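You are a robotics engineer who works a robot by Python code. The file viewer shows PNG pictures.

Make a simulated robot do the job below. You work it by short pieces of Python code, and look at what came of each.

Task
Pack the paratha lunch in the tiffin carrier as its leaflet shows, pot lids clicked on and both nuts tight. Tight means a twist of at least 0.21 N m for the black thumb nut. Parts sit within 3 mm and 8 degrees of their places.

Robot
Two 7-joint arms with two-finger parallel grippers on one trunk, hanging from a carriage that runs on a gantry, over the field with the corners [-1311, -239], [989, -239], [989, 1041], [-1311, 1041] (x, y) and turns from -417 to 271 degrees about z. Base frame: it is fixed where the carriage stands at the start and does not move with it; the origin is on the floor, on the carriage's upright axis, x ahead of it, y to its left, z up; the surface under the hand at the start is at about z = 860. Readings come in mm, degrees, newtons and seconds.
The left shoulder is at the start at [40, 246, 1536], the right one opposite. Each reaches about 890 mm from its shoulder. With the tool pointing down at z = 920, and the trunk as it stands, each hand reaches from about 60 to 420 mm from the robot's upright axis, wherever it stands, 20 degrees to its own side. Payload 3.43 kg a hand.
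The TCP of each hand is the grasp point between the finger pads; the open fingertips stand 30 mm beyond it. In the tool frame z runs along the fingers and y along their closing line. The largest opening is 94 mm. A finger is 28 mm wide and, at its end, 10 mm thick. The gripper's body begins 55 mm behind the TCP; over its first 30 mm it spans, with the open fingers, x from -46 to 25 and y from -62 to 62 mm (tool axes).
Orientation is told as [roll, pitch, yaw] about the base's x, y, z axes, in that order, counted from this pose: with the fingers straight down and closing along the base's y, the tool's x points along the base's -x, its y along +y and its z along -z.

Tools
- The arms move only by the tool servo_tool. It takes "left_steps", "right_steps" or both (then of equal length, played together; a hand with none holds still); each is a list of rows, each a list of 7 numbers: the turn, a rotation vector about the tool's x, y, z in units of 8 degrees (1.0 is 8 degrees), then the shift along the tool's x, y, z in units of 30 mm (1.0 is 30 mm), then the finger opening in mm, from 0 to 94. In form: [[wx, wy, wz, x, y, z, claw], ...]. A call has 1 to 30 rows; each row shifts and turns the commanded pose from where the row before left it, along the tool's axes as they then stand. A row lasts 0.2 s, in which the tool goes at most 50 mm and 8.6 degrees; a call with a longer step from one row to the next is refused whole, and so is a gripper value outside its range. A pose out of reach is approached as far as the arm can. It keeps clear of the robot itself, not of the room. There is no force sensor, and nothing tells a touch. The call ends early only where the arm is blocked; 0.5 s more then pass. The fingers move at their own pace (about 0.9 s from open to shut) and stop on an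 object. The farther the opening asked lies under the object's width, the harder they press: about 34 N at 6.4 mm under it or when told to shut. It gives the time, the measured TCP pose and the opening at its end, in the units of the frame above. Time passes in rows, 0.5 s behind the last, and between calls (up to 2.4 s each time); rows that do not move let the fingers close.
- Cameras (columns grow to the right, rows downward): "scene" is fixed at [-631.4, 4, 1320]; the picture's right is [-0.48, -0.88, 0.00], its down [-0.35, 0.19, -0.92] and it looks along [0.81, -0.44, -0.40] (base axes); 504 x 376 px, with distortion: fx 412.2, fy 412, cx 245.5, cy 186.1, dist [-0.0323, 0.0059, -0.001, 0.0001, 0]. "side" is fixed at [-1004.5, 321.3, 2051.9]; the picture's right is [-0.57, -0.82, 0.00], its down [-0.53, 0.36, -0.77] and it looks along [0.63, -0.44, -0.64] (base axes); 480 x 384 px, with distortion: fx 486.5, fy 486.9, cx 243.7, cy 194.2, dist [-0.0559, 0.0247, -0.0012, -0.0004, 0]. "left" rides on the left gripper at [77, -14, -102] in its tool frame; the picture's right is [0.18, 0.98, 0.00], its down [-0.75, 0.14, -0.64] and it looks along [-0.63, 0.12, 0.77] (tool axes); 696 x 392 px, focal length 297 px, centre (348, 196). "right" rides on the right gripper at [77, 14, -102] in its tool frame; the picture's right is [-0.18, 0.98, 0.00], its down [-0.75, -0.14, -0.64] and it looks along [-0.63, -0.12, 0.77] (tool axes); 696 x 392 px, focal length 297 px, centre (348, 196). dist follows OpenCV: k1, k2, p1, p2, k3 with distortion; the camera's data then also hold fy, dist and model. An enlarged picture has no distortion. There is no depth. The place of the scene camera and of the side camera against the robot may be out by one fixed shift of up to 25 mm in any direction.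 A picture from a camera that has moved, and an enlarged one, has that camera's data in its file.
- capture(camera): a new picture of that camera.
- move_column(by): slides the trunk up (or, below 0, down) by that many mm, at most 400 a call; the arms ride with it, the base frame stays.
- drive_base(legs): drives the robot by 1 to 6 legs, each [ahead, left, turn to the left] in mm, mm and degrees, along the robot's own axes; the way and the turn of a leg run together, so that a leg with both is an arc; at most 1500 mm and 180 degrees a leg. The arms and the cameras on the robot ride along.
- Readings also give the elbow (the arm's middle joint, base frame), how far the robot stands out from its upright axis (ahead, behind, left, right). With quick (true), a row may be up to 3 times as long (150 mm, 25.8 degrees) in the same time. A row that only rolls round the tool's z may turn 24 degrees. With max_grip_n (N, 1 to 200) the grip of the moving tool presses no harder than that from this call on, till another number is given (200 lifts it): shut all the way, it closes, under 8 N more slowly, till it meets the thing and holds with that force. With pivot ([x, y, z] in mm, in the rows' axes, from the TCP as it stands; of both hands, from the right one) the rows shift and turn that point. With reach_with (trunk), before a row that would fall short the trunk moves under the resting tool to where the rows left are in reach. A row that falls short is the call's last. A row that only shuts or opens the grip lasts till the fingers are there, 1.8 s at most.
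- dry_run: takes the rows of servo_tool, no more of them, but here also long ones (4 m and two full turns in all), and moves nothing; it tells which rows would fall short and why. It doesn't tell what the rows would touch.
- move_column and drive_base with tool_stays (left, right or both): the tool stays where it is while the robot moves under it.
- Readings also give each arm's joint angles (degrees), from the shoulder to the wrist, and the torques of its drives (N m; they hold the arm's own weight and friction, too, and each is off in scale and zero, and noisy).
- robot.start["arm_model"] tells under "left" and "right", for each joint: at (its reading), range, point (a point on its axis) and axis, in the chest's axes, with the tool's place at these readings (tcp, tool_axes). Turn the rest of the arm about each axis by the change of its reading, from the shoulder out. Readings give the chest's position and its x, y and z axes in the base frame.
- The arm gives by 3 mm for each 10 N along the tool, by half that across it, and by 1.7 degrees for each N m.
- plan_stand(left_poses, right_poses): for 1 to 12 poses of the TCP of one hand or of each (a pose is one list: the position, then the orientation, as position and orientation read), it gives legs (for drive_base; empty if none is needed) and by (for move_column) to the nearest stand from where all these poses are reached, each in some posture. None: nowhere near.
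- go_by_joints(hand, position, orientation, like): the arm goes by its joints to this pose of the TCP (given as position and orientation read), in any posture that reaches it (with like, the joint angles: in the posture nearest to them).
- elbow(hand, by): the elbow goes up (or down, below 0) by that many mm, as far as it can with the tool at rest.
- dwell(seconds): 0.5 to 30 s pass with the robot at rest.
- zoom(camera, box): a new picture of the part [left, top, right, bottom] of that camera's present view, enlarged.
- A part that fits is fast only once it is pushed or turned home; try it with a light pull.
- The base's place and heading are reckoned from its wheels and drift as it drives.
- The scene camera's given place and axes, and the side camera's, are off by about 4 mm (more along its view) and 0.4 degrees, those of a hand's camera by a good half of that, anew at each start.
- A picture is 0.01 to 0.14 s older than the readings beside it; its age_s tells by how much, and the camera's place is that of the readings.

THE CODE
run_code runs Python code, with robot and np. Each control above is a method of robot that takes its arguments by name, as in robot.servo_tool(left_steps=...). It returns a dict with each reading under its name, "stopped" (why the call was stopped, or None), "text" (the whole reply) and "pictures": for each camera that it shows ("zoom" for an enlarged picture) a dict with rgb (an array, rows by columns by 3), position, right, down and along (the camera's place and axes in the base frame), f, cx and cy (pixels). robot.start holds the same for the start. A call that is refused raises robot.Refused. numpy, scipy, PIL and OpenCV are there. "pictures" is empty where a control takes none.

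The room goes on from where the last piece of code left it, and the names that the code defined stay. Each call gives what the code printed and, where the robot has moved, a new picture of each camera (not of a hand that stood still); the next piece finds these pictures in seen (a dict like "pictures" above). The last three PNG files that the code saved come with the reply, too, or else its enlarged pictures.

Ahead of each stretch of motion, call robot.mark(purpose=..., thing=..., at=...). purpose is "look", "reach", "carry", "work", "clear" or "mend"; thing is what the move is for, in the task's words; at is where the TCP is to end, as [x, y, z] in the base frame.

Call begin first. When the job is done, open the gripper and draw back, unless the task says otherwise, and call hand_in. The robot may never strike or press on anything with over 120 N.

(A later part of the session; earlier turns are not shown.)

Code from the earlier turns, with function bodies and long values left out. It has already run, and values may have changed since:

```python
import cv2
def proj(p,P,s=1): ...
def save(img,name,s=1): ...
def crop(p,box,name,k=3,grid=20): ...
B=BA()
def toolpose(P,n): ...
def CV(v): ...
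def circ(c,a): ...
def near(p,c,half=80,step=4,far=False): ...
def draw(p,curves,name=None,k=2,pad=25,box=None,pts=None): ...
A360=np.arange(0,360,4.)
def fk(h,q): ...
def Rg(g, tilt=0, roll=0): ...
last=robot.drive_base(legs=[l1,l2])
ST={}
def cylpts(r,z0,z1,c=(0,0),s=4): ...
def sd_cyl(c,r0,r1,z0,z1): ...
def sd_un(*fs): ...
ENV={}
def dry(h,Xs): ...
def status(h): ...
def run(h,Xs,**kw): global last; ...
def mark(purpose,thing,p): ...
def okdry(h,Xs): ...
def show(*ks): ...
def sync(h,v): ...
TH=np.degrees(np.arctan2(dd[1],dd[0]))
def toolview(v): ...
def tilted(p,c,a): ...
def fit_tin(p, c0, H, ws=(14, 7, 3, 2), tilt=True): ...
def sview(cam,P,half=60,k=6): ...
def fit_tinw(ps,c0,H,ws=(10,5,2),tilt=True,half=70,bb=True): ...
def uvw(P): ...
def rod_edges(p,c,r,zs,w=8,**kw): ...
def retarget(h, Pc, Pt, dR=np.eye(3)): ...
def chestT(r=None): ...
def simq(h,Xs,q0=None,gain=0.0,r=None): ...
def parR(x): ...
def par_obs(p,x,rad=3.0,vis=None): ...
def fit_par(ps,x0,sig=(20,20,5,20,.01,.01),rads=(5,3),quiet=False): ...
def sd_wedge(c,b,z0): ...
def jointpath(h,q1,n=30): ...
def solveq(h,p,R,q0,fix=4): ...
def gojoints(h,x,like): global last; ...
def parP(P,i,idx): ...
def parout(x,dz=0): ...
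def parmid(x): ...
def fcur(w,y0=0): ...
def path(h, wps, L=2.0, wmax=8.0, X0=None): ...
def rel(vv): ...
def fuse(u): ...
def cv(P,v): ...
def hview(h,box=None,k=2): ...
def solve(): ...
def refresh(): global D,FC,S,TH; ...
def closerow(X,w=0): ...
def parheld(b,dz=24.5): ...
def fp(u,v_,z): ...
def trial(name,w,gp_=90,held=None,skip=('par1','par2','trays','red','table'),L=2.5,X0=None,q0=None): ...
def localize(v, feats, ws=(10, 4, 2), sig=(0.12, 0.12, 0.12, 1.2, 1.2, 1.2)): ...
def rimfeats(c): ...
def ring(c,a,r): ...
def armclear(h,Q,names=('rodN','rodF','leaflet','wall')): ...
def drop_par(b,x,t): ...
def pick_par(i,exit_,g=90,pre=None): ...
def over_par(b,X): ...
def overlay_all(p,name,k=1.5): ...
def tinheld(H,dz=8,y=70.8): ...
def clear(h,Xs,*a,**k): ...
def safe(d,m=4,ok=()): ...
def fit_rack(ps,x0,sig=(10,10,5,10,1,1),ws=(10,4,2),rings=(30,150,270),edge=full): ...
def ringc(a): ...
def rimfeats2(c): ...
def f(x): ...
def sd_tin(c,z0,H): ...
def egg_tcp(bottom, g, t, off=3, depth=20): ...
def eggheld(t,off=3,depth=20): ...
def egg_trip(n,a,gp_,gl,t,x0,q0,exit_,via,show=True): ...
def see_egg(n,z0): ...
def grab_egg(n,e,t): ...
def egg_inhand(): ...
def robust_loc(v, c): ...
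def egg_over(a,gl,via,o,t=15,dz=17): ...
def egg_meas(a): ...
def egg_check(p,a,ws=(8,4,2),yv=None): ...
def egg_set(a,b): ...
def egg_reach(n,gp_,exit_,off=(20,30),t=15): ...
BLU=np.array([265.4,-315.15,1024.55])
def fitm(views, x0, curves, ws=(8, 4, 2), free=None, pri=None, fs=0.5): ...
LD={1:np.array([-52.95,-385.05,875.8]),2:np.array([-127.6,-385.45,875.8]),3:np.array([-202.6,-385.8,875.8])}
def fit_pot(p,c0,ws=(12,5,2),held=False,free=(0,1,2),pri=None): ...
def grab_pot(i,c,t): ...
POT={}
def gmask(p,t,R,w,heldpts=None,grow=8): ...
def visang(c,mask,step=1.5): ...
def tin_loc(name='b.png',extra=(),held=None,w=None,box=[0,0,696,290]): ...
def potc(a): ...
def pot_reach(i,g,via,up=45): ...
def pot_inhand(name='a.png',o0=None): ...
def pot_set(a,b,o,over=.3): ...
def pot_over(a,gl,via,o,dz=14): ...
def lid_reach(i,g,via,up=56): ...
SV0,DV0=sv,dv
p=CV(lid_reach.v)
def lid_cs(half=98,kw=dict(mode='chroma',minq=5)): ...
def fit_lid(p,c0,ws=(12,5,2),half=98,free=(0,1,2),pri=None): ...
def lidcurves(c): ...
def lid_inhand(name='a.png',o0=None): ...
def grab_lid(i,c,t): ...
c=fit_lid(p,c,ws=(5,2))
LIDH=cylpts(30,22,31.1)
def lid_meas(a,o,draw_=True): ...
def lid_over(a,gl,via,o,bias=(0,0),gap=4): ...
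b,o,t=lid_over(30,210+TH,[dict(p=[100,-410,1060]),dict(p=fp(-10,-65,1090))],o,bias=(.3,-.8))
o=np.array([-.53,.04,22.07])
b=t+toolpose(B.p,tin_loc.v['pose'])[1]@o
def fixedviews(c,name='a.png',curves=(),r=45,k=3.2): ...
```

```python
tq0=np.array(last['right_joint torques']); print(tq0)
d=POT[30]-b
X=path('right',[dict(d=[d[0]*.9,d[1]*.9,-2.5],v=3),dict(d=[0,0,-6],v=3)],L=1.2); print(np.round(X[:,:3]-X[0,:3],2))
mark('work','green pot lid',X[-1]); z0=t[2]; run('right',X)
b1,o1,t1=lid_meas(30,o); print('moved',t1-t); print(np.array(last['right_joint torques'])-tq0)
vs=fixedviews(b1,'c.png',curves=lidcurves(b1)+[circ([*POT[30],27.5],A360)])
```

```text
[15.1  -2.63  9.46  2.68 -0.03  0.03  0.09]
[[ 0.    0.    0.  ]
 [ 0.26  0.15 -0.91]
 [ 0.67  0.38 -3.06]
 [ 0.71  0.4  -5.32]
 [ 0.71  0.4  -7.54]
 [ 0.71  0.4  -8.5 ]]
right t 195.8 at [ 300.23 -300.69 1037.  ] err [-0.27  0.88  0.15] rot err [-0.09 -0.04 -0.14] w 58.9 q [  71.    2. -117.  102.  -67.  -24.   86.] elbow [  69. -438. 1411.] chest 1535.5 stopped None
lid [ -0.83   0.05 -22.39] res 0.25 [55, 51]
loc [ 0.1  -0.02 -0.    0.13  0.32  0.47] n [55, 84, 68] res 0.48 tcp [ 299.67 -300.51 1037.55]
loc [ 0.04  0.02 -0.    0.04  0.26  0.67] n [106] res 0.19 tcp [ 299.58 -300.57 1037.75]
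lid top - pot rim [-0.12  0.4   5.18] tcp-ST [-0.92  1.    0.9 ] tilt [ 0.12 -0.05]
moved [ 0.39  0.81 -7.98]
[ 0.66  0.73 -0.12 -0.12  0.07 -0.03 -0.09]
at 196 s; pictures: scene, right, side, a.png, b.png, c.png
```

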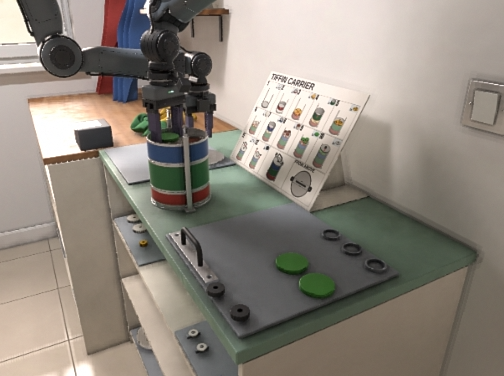

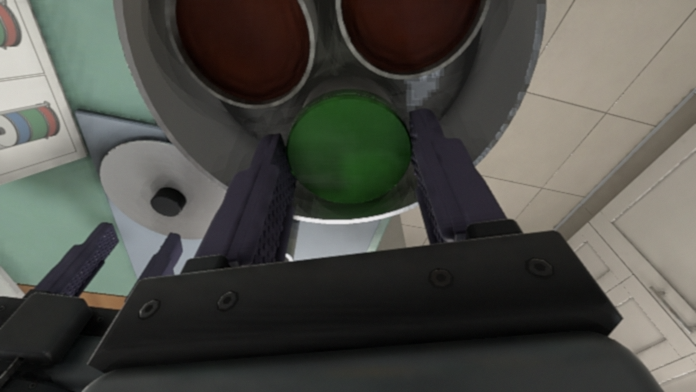

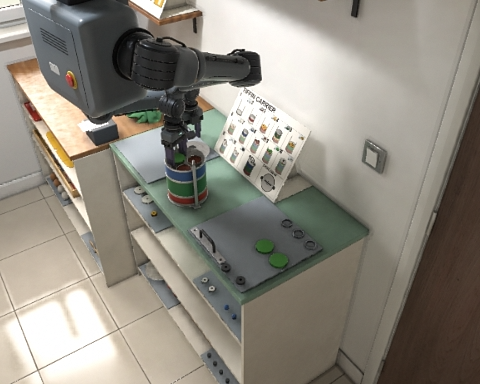

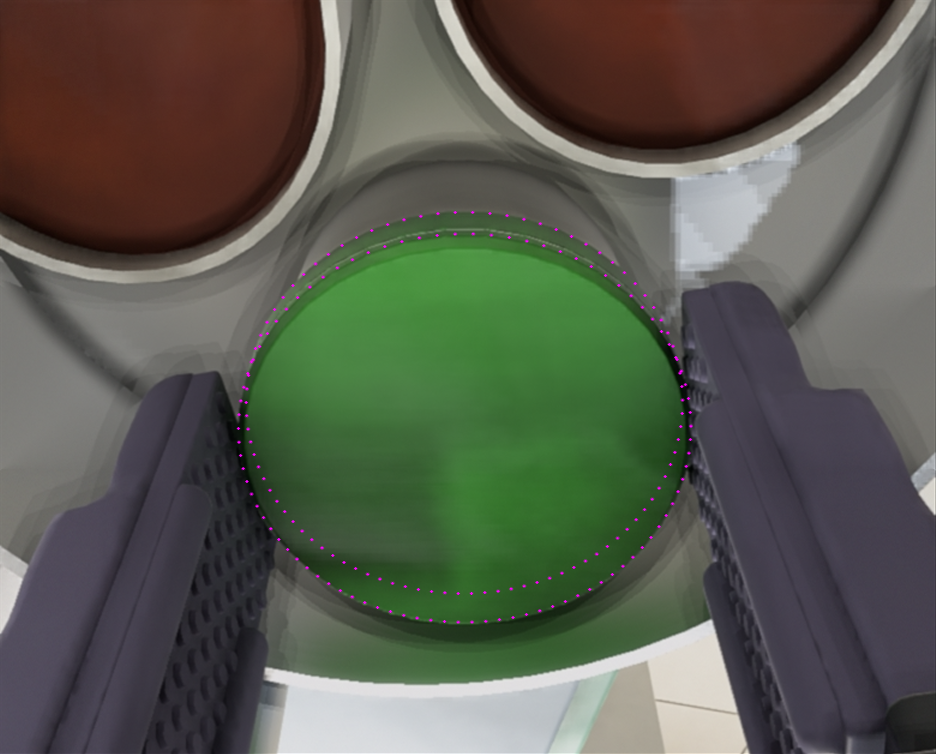

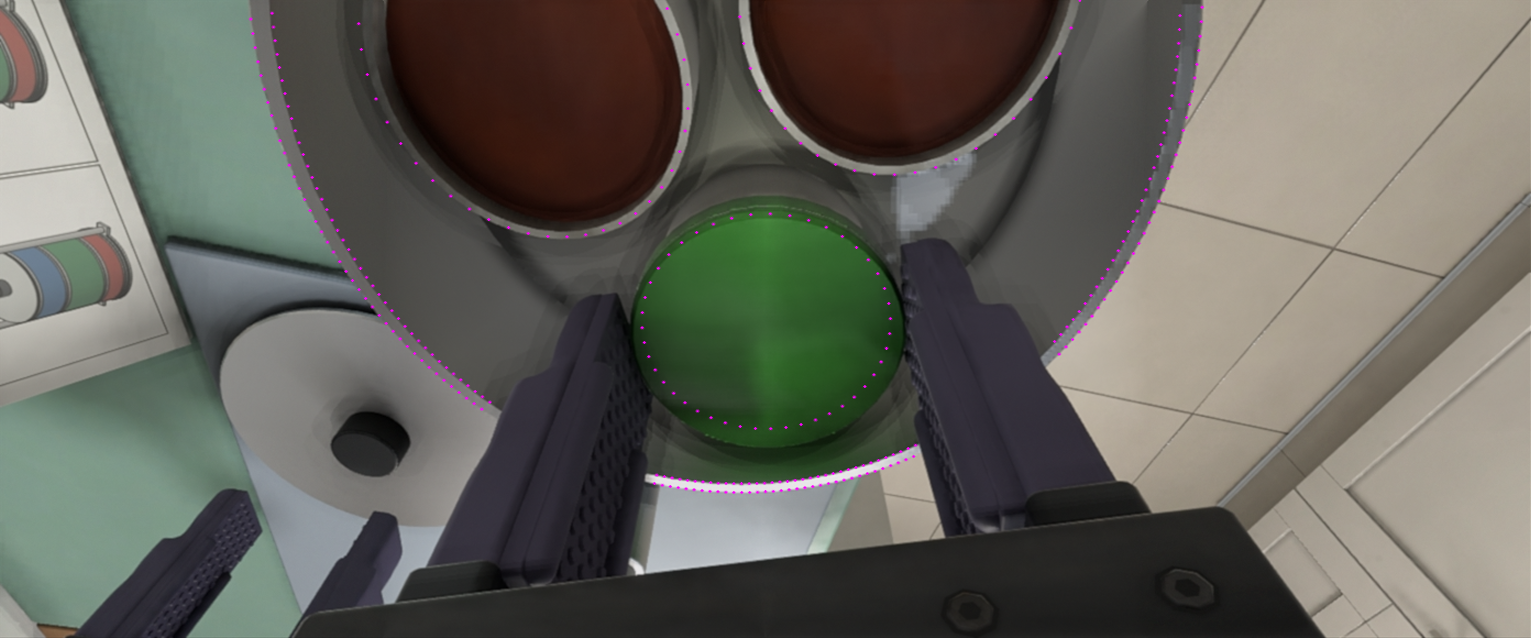

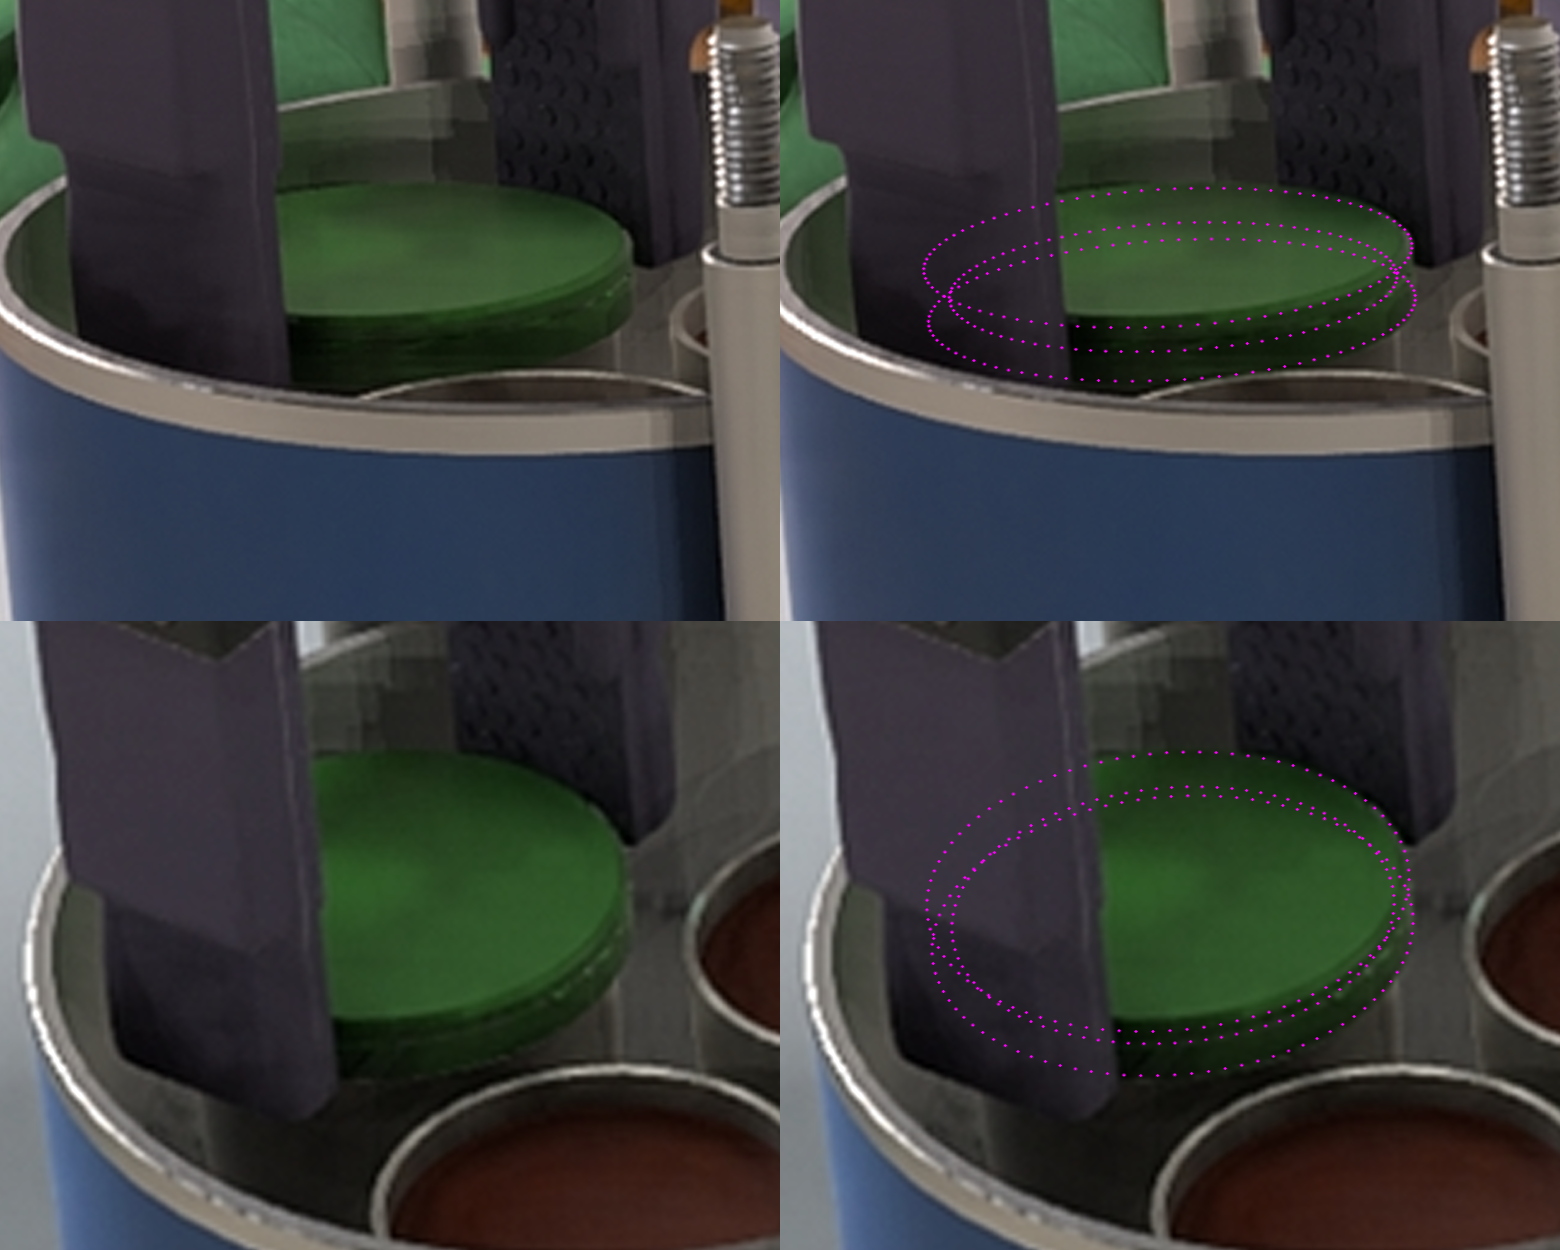

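```python
tq1=np.array(last['right_joint torques'])
def wrench(h,dtq,r=None):
    r=r or last; c,Rch=chestT(r); t_,Rt,pts,axs=fk(h,np.array(r[h+'_joint angles'],float)); J=np.vstack([np.cross(axs,t_-pts).T/1000,axs.T]); w=np.linalg.lstsq(J.T,dtq,rcond=None)[0]; return np.r_[Rch@w[:3],Rch@w[3:]]
X=path('right',[dict(d=[0,0,-10],v=3)],L=1.2); run('right',X)
b2,o2,t2=lid_meas(30,o); print('moved',t2-t1); dt=np.array(last['right_joint torques'])-tq1; print(dt,wrench('right',dt))
vs=fixedviews(b2,'c.png',curves=lidcurves(b2))
```

```text
right t 197.1 at [ 299.73 -302.09 1035.5 ] err [-0.77 -0.52  8.65] rot err [-0.14 -0.17 -0.04] w 58.9 q [  71.    2. -117.  102.  -67.  -24.   86.] elbow [  71. -435. 1408.] chest 1535.7 stopped None
lid [ -0.86   0.03 -22.46] res 0.27 [51, 48]
loc [ 0.1  -0.04 -0.01 -0.07  1.47  0.2 ] n [55, 83, 69] res 0.46 tcp [ 299.81 -300.9  1035.27]
loc [ 0.07  0.03 -0.01 -0.01  1.34  0.29] n [107] res 0.19 tcp [ 299.88 -301.03 1035.36]
lid top - pot rim [ 0.22 -0.03  2.73] tcp-ST [-0.62  0.55  8.51] tilt [ 0.18 -0.04]
moved [ 0.29 -0.46 -2.38]
[-5.04  0.52 -4.88 -3.98  0.64 -0.57 -0.01] [  7.32  -0.44 -26.89  -0.36   1.02  -0.02]
at 197 s; pictures: scene, side, a.png, b.png, c.png
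```

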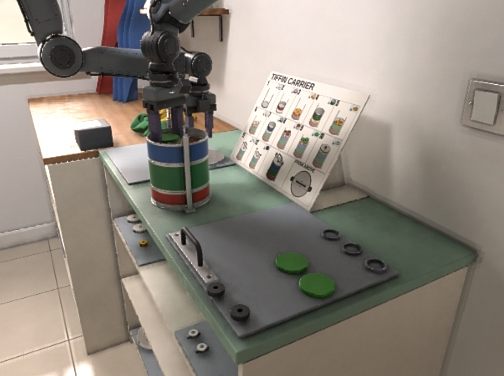

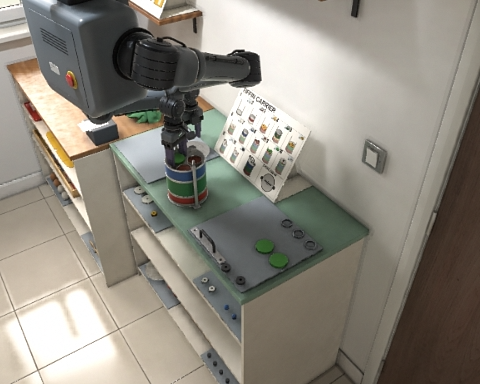

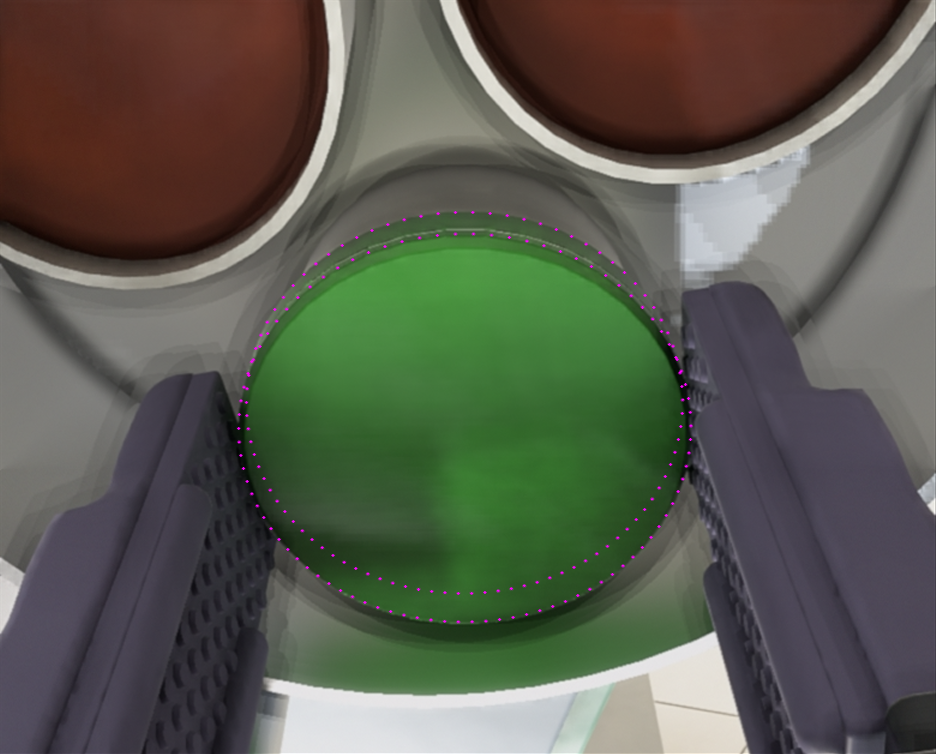

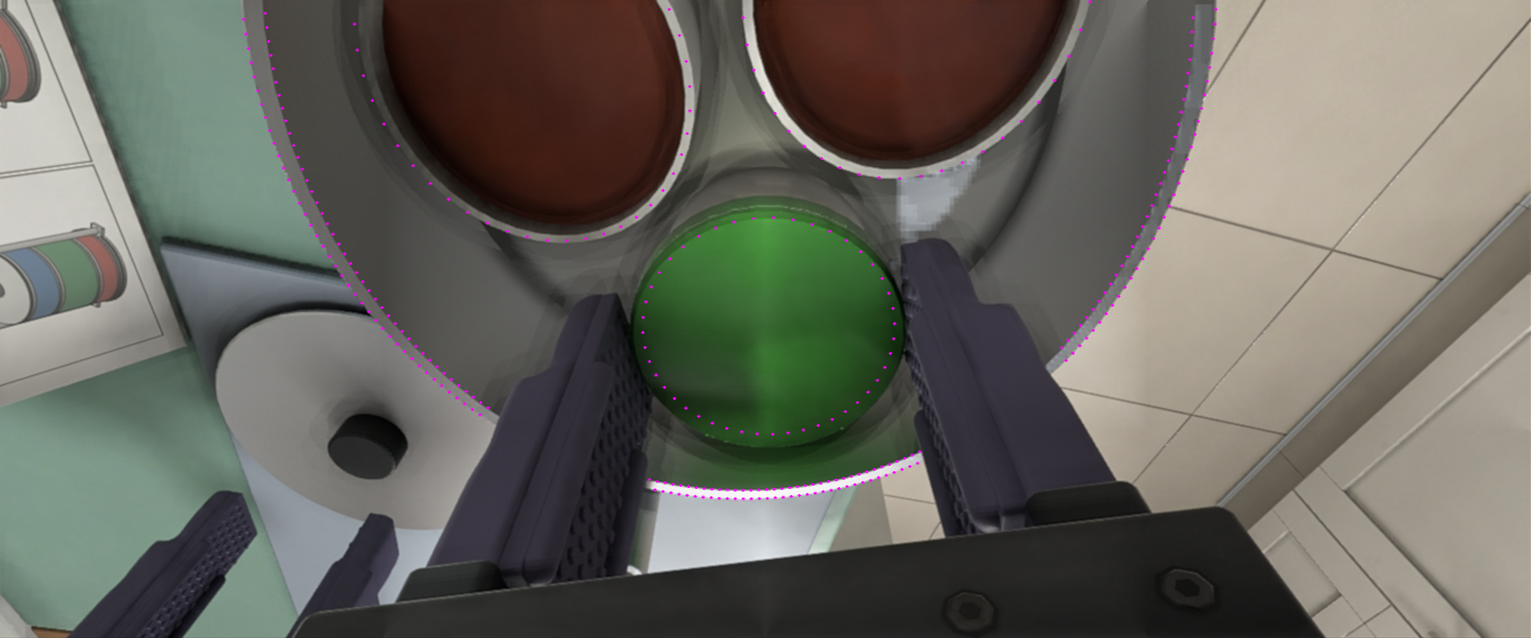

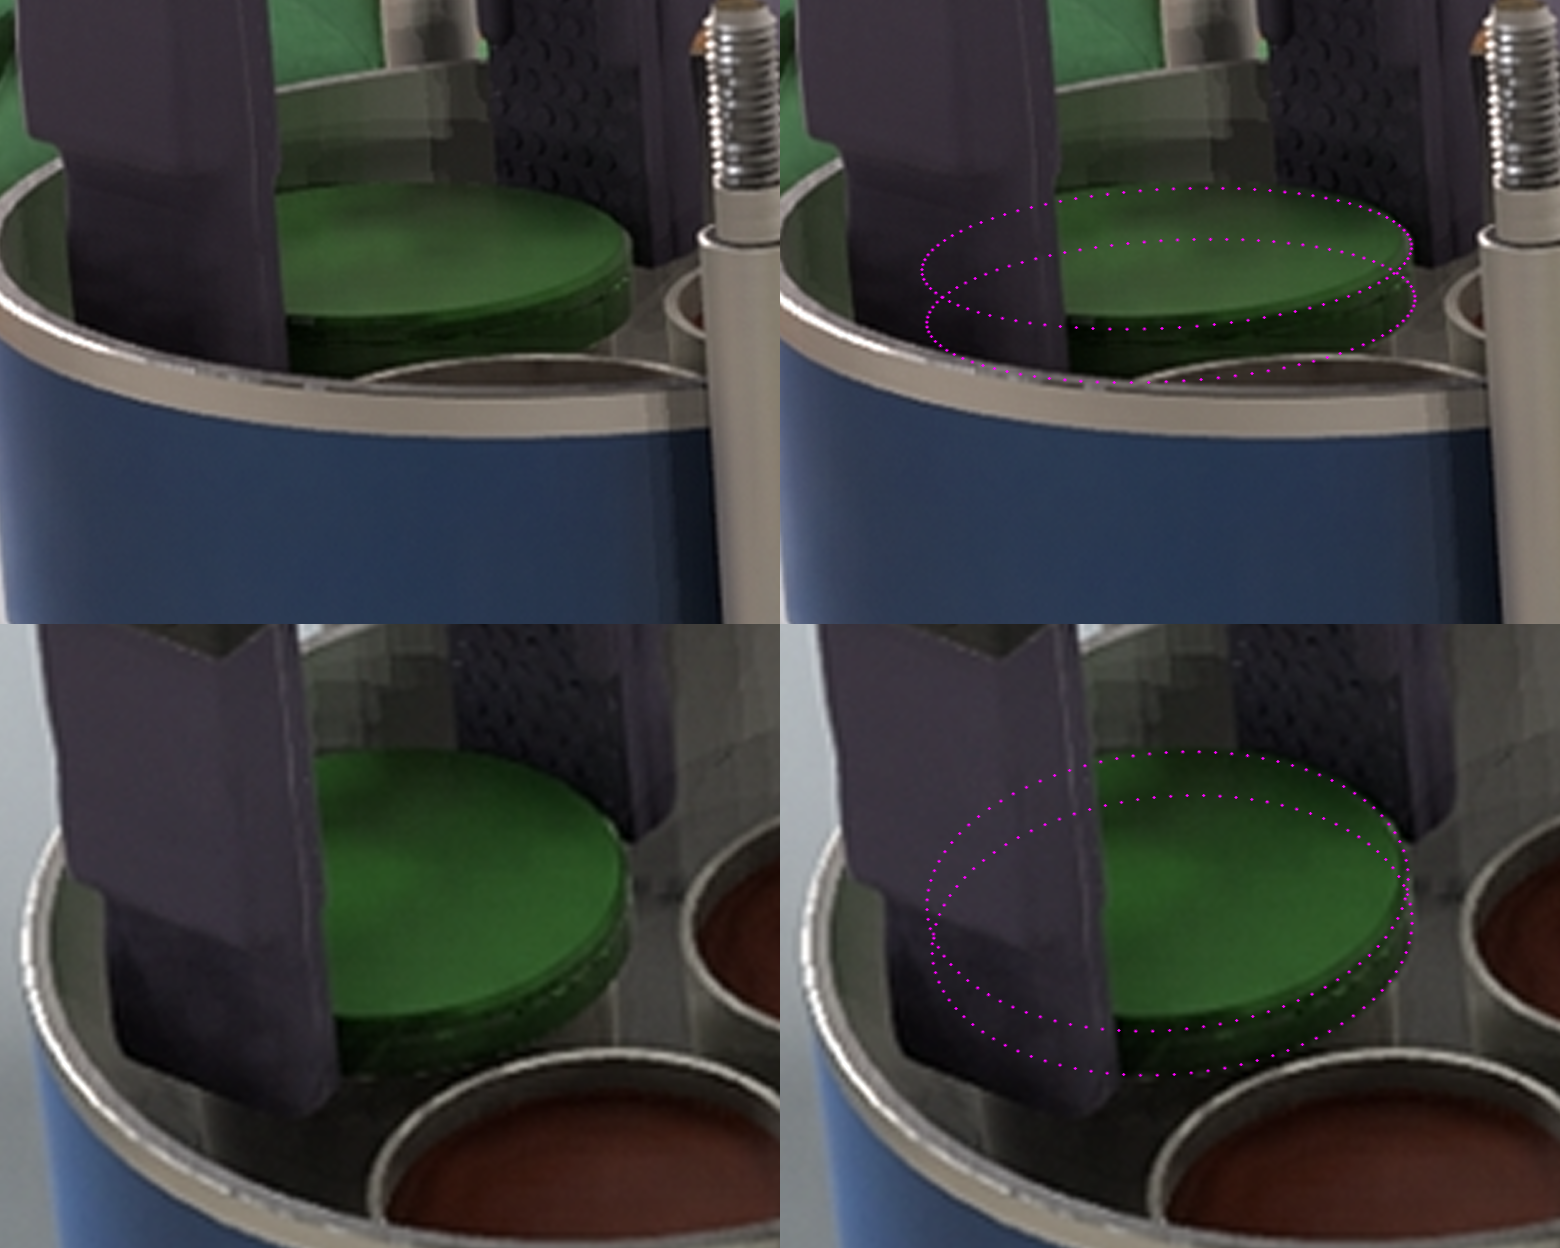

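```python
va=hview('right',[260,50,440,160],5)
X=path('right',[dict(d=[-.4,.4,12.8],v=5)],L=1.2); run('right',X)
b3,o3,t3=lid_meas(30,o,False); print('moved',t3-t2)
vb=hview('right',[260,50,440,160],5)
en=lambda im:np.clip((im.astype(float)-20)*1.7,0,255).astype(np.uint8)
save(np.vstack([en(va['rgb']),en(vb['rgb'])]),'a.png')
vs=fixedviews(b3,'c.png',curves=lidcurves(b3)+[circ([b3[0],b3[1],b3[2]-37,27.5],A360)])
```

```text
right t 198.1 at [ 299.43 -302.59 1039.9 ] err [-0.67 -1.42  0.25] rot err [-0.14 -0.17 -0.14] w 58.9 q [  72.    1. -117.  103.  -67.  -24.   87.] elbow [  77. -438. 1417.] chest 1535.5 stopped None
lid [ -0.81   0.05 -22.33] res 0.21 [61, 52]
loc [ 0.04 -0.04 -0.01 -0.06  0.99  0.11] n [57, 79, 62] res 0.47 tcp [ 299.31 -300.73 1039.78]
loc [ 0.06  0.03 -0.   -0.01  0.83  0.24] n [107] res 0.18 tcp [ 299.36 -300.9  1039.9 ]
lid top - pot rim [-0.33  0.04  7.4 ] tcp-ST [-0.74  0.27  0.25] tilt [ 0.19 -0.1 ]
moved [-0.52  0.13  4.54]
at 198 s; pictures: scene, right, side, a.png, c.png
```

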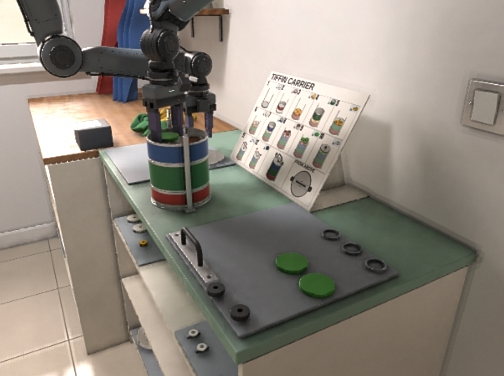

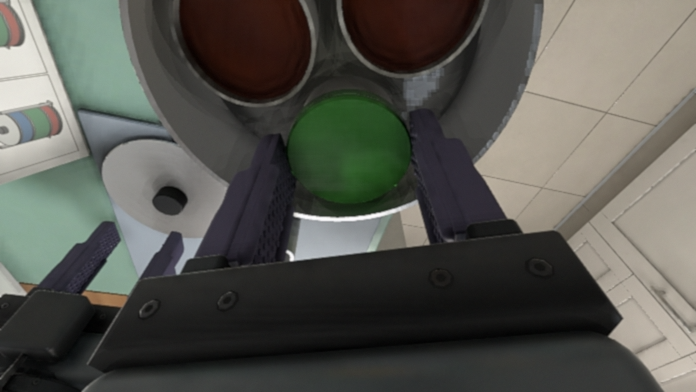

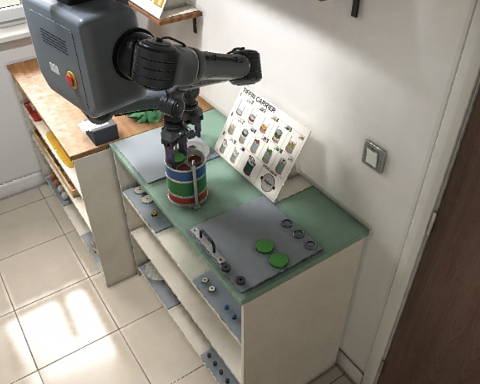

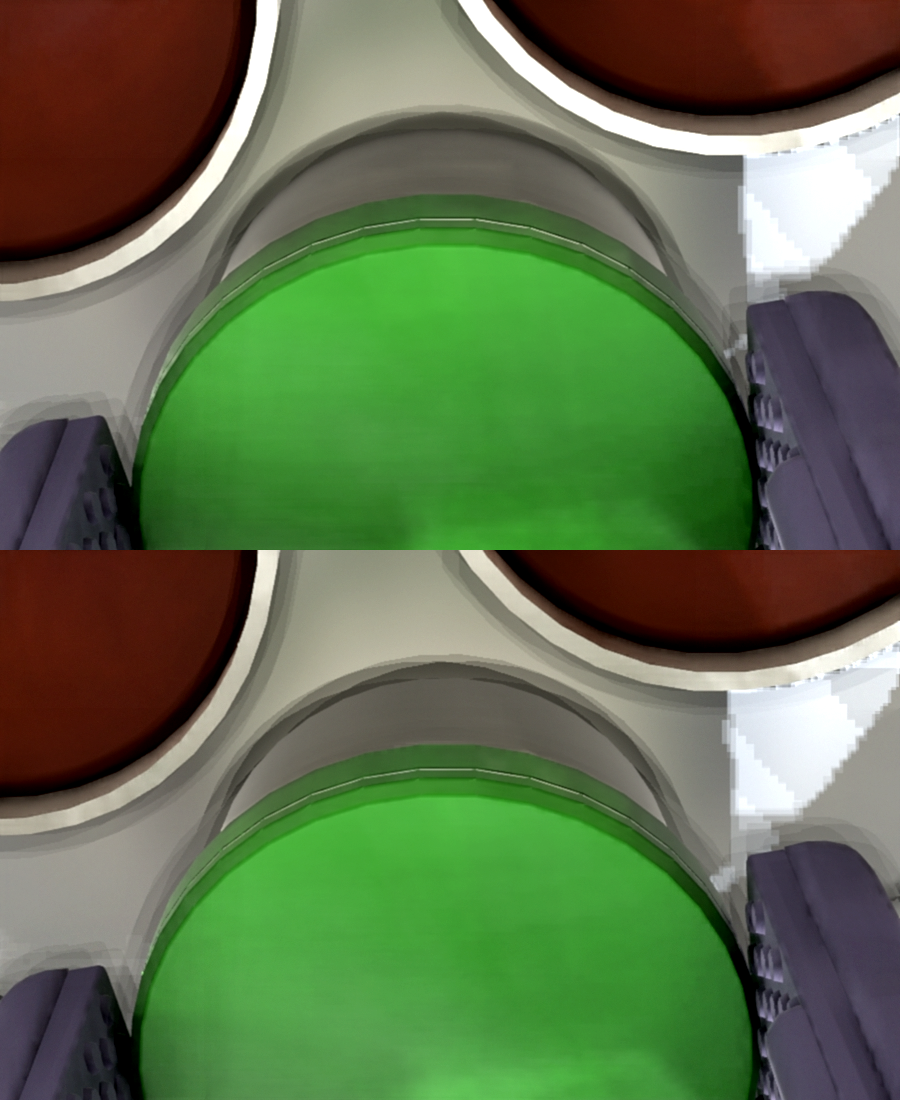

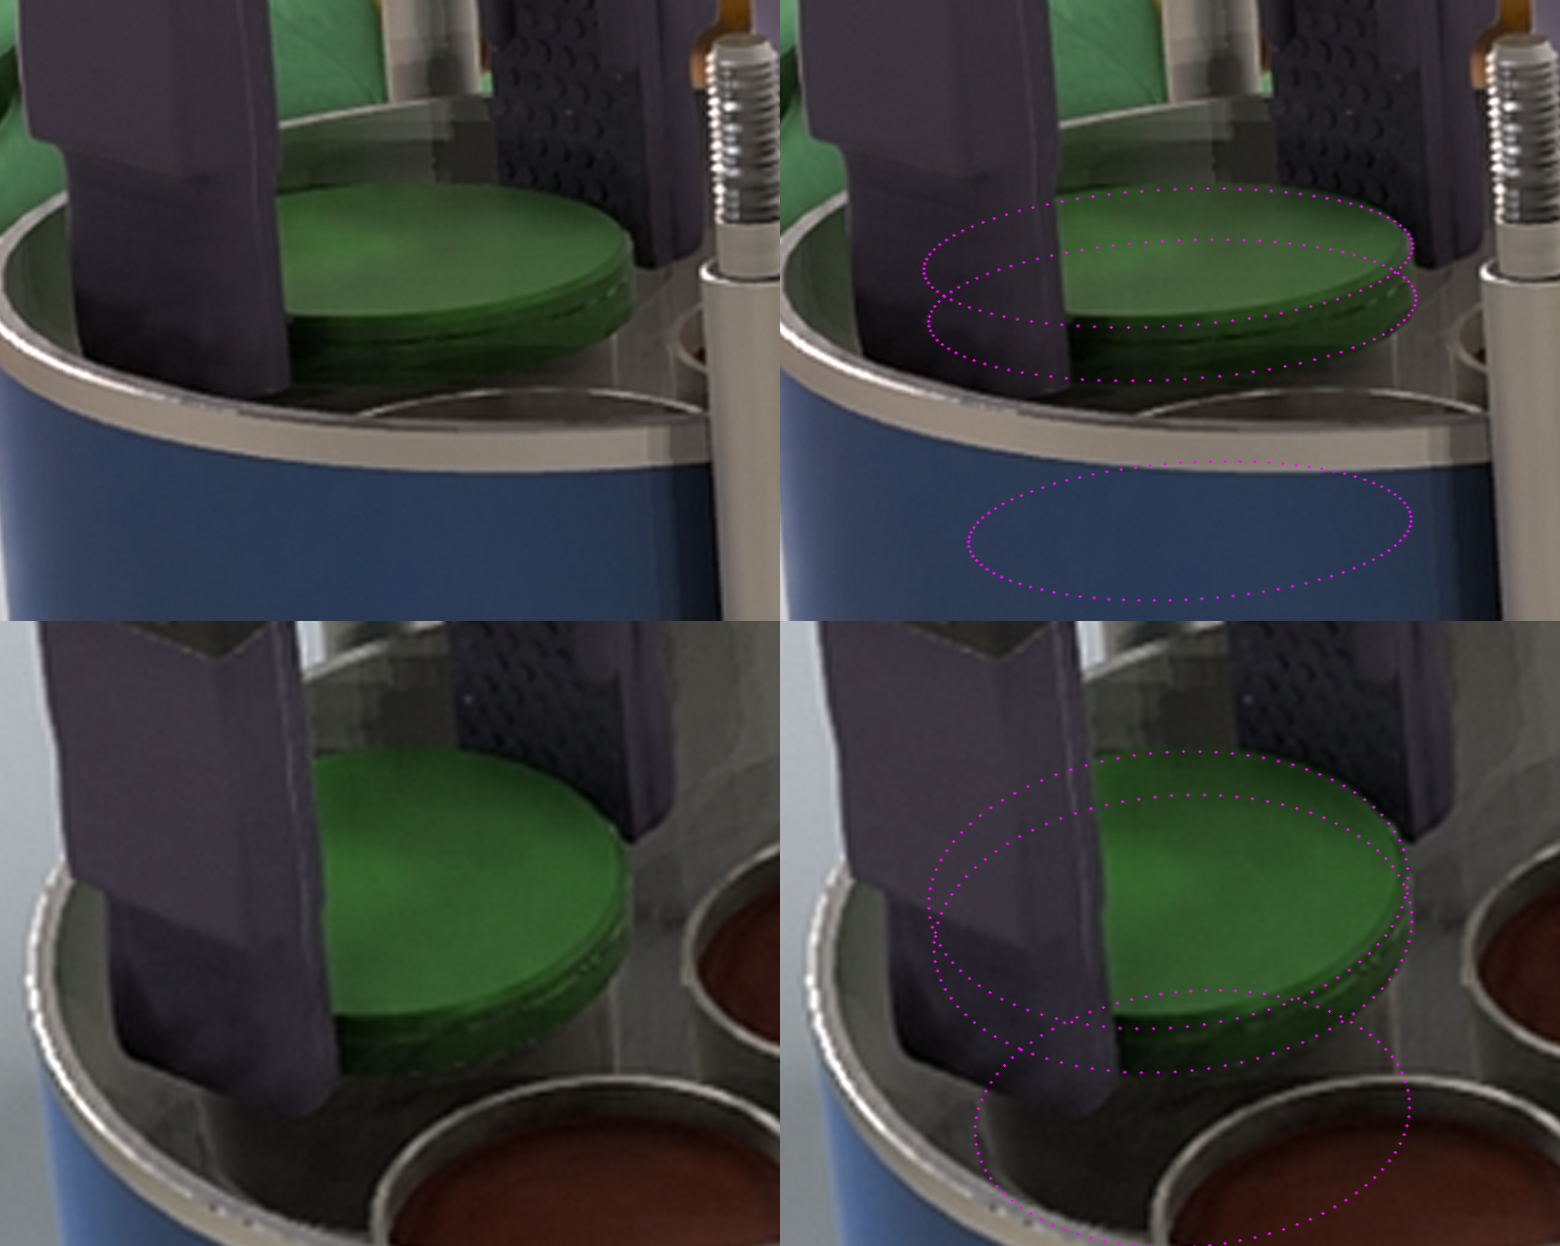

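```python
LIDP={}
def lid_release(a,b):
    d=np.r_[np.clip(.5*(potc(a)-b)[:2],-.5,.5),POT[a][2]+2.7-b[2]]
    X=path('right',[dict(d=d,v=3)],L=1.2); mark('clear','green pot lid',X[-1]); run('right',closerow(X,66))
    p,t,R=tin_loc(None,held=cylpts(30,20,34),w=67); ST['right'][:3]+=.5*(t-ST['right'][:3])
    v=hview('right',[220,30,480,240],3); q=toolview(v); o=fit_lid(q,np.array([-.5,0,-22.]),half=80,ws=(10,4,2),pri=np.array([9,9,.1])); LIDP[a]=t+R@(o*[1,-1,-1]); print('lid',a,'off',LIDP[a]-potc(a))
    ENV['pot@%d'%a]=sd_un(sd_cyl(LIDP[a],0,27.5,975,1010),sd_cyl(LIDP[a],0,30,1004,1013))
lid_release(30,t3+toolpose(B.p,tin_loc.v['pose'])[1]@o)
c,t=lid_reach(2,220,[dict(p=fp(-10,-65,1092),g=207),dict(p=[80,-410,1060],g=214)])
```

```text
right t 199.4 at [ 300.13 -300.99 1036.1 ] err [ 0.16 -0.22  1.41] rot err [-0.01 -0.22 -0.14] w 66.0 q [  71.    1. -118.  102.  -66.  -24.   86.] elbow [  72. -438. 1415.] chest 1535.7 stopped None
loc [ 0.06 -0.01 -0.01 -0.24  0.9   0.61] n [49, 83, 68] res 0.46 tcp [ 299.32 -300.19 1035.23]
loc [ 0.04  0.04 -0.01 -0.23  0.77  0.73] n [109] res 0.19 tcp [ 299.33 -300.32 1035.35]
lid [ -0.76  -0.05 -22.12] res 0.27 [66, 50]
lid 30 off [ 0.44 -0.08  3.23]
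rows 18 clear: tip-pot@30 2.7@1037, tip-blue 2.7@1037, fin-blue 12.6@1037, tip-rodF 13.5@1037, fin-rodF 13.5@1037, tip-pot@270 14.5@1037
forearm {} q end [  62.   64. -127.   98.  -29.  -18.   -3.] elbow [-267. -319. 1441.]
right t 203.5 at [-128.39 -387.6   932.4 ] err [-0.79 -2.15  0.6 ] rot err [-0.06  0.08 -0.21] w 76.2 q [  59.   66. -121.   97.  -31.  -19.   -5.] elbow [-271. -309. 1437.] chest 1536.2 stopped None
lid [-129.05 -386.05  876.83] res 0.26 [99, 61]
off [-1.45 -0.6   1.03] tcp [-0.96 -1.72  0.31]
at 203 s; pictures: scene, right, side, b.png
```

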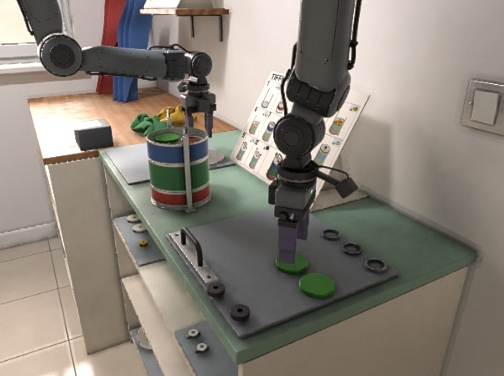

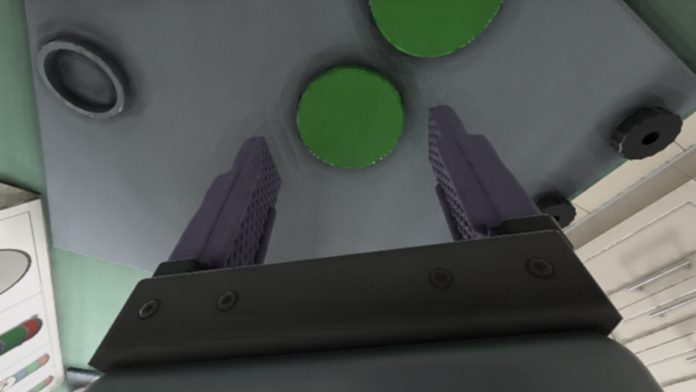

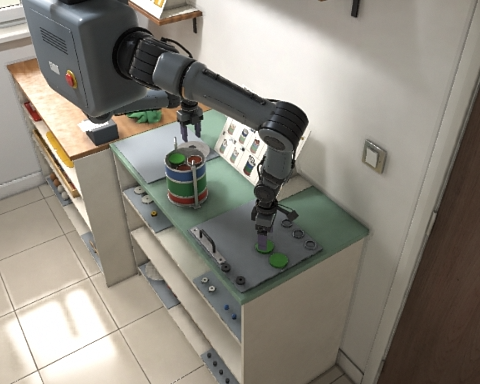

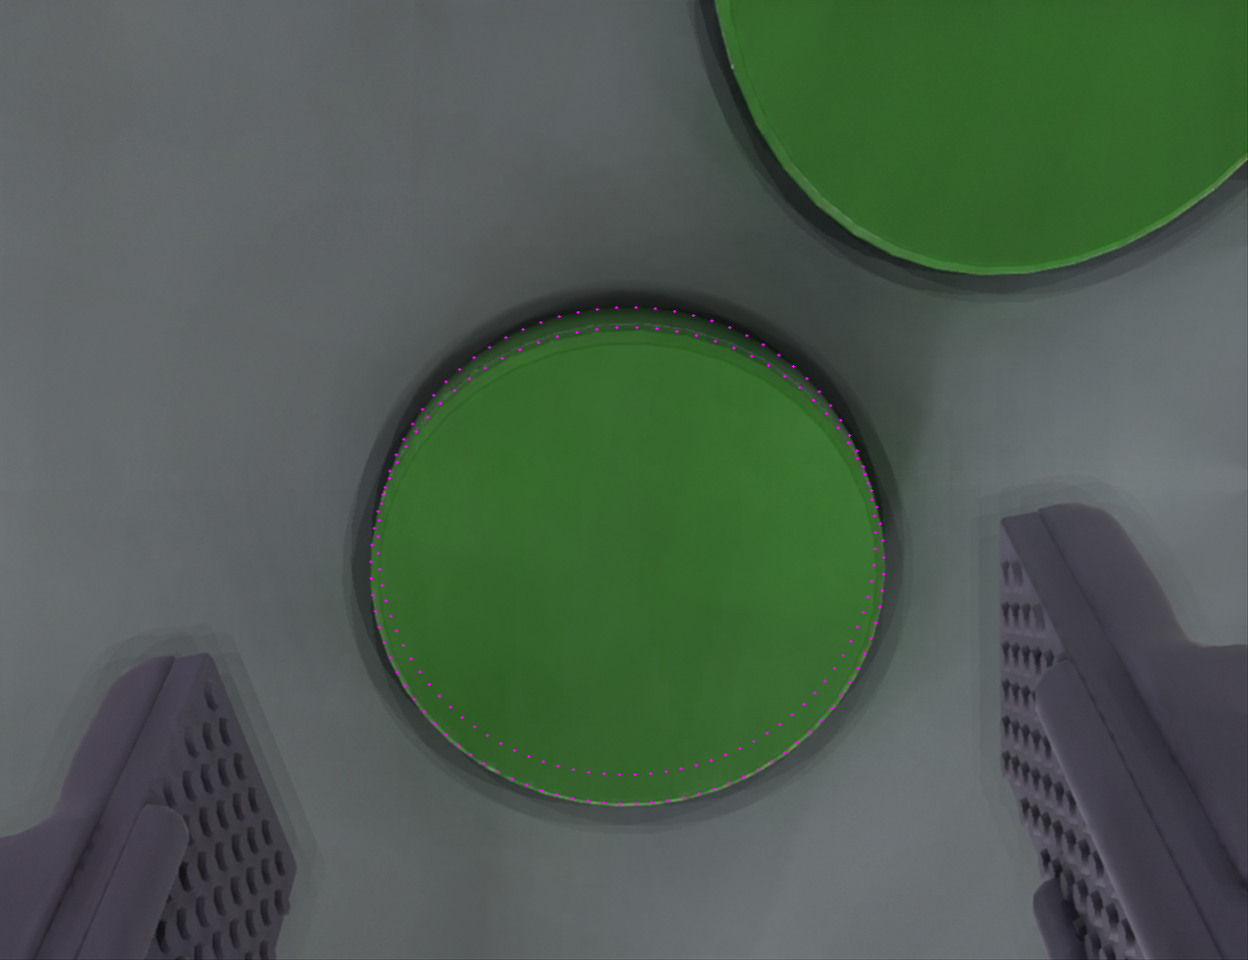

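```python
o=grab_lid(2,c,t); print(o)
POT[270]=POT[270]+[.25,.3,.2]
def lid_meas(a,o,draw_=True):
    o1=lid_inhand('a.png' if draw_ else None,o0=o); p,t,R=tin_loc('b.png' if draw_ else None,extra=[circ([*POT[k],27.5],A360[::2]) for k in POT],held=cylpts(30,20,34),w=60)
    b=t+R@o; print('in hand change',o1-o,'lid top - pot rim',b-POT[a],'tcp-ST',t-ST['right'][:3],'tilt',R[:2,2]*57.3); return b,t
if abs(last['right_width']-59.3)<2 and np.abs(o-[0,0,22.2]).max()<2:
    b,t=lid_over(270,270+TH,[dict(p=[70,-410,1055],g=245),dict(p=fp(-35,-65,1088),g=260)],o,bias=(0,-.5))
    vs0=fixedviews(b,'c.png',curves=lidcurves(b)+[circ([*POT[270],27.5],A360)])
```

```text
rows 5 clear: tip-trays 1.7@898, tip-lid2 7.4@899, tip-table 9.5@898
right t 205.8 at [-128.59 -386.    898.7 ] err [-0.74 -1.11  0.24] rot err [-0.14  0.01 -0.21] w 58.7 q [  54.   61. -121.   91.  -27.  -17.   -5.] elbow [-256. -319. 1414.] chest 1536.2 stopped None
lid [  0.37  -0.08 -21.73] res 0.33 [69, 61]
[ 0.37  0.08 21.73]
rows 19 clear: held-blue 3.2@1054, held-pot@270 4.3@1045, held-pot@30 4.4@1045, tip-blue 5.1@1046, tip-pot@270 5.5@1045, held-pot@150 8.3@1045, tip-pot@30 11.6@1045, tip-lid3 14.5@901, held-lid3 14.8@901, tip-pot@150 14.9@1045
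forearm {} q end [  71.   12. -112.  103.  -68.  -24.   16.] elbow [  12. -445. 1413.]
right t 209.9 at [ 261.62 -352.48 1044.4 ] err [-0.38 -0.69 -0.31] rot err [-0.12 -0.19 -0.04] w 58.7 q [  73.   11. -115.  104.  -66.  -23.   18.] elbow [  16. -448. 1424.] chest 1534.7 stopped None
lid [  0.52  -0.05 -21.03] res 0.49 [61, 46]
loc [ 0.14  0.08  0.   -0.11  1.5   0.67] n [42, 48, 57] res 0.53 tcp [ 261.11 -350.71 1044.8 ]
loc [ 0.01  0.03  0.   -0.26  1.15  0.21] n [94] res 0.24 tcp [ 260.96 -351.06 1044.34]
in hand change [ 0.16 -0.03 -0.7 ] lid top - pot rim [-0.9   0.79 12.73] tcp-ST [-1.04  0.73 -0.37] tilt [ 0.22 -0.09]
at 210 s; pictures: scene, right, side, a.png, b.png, c.png
```

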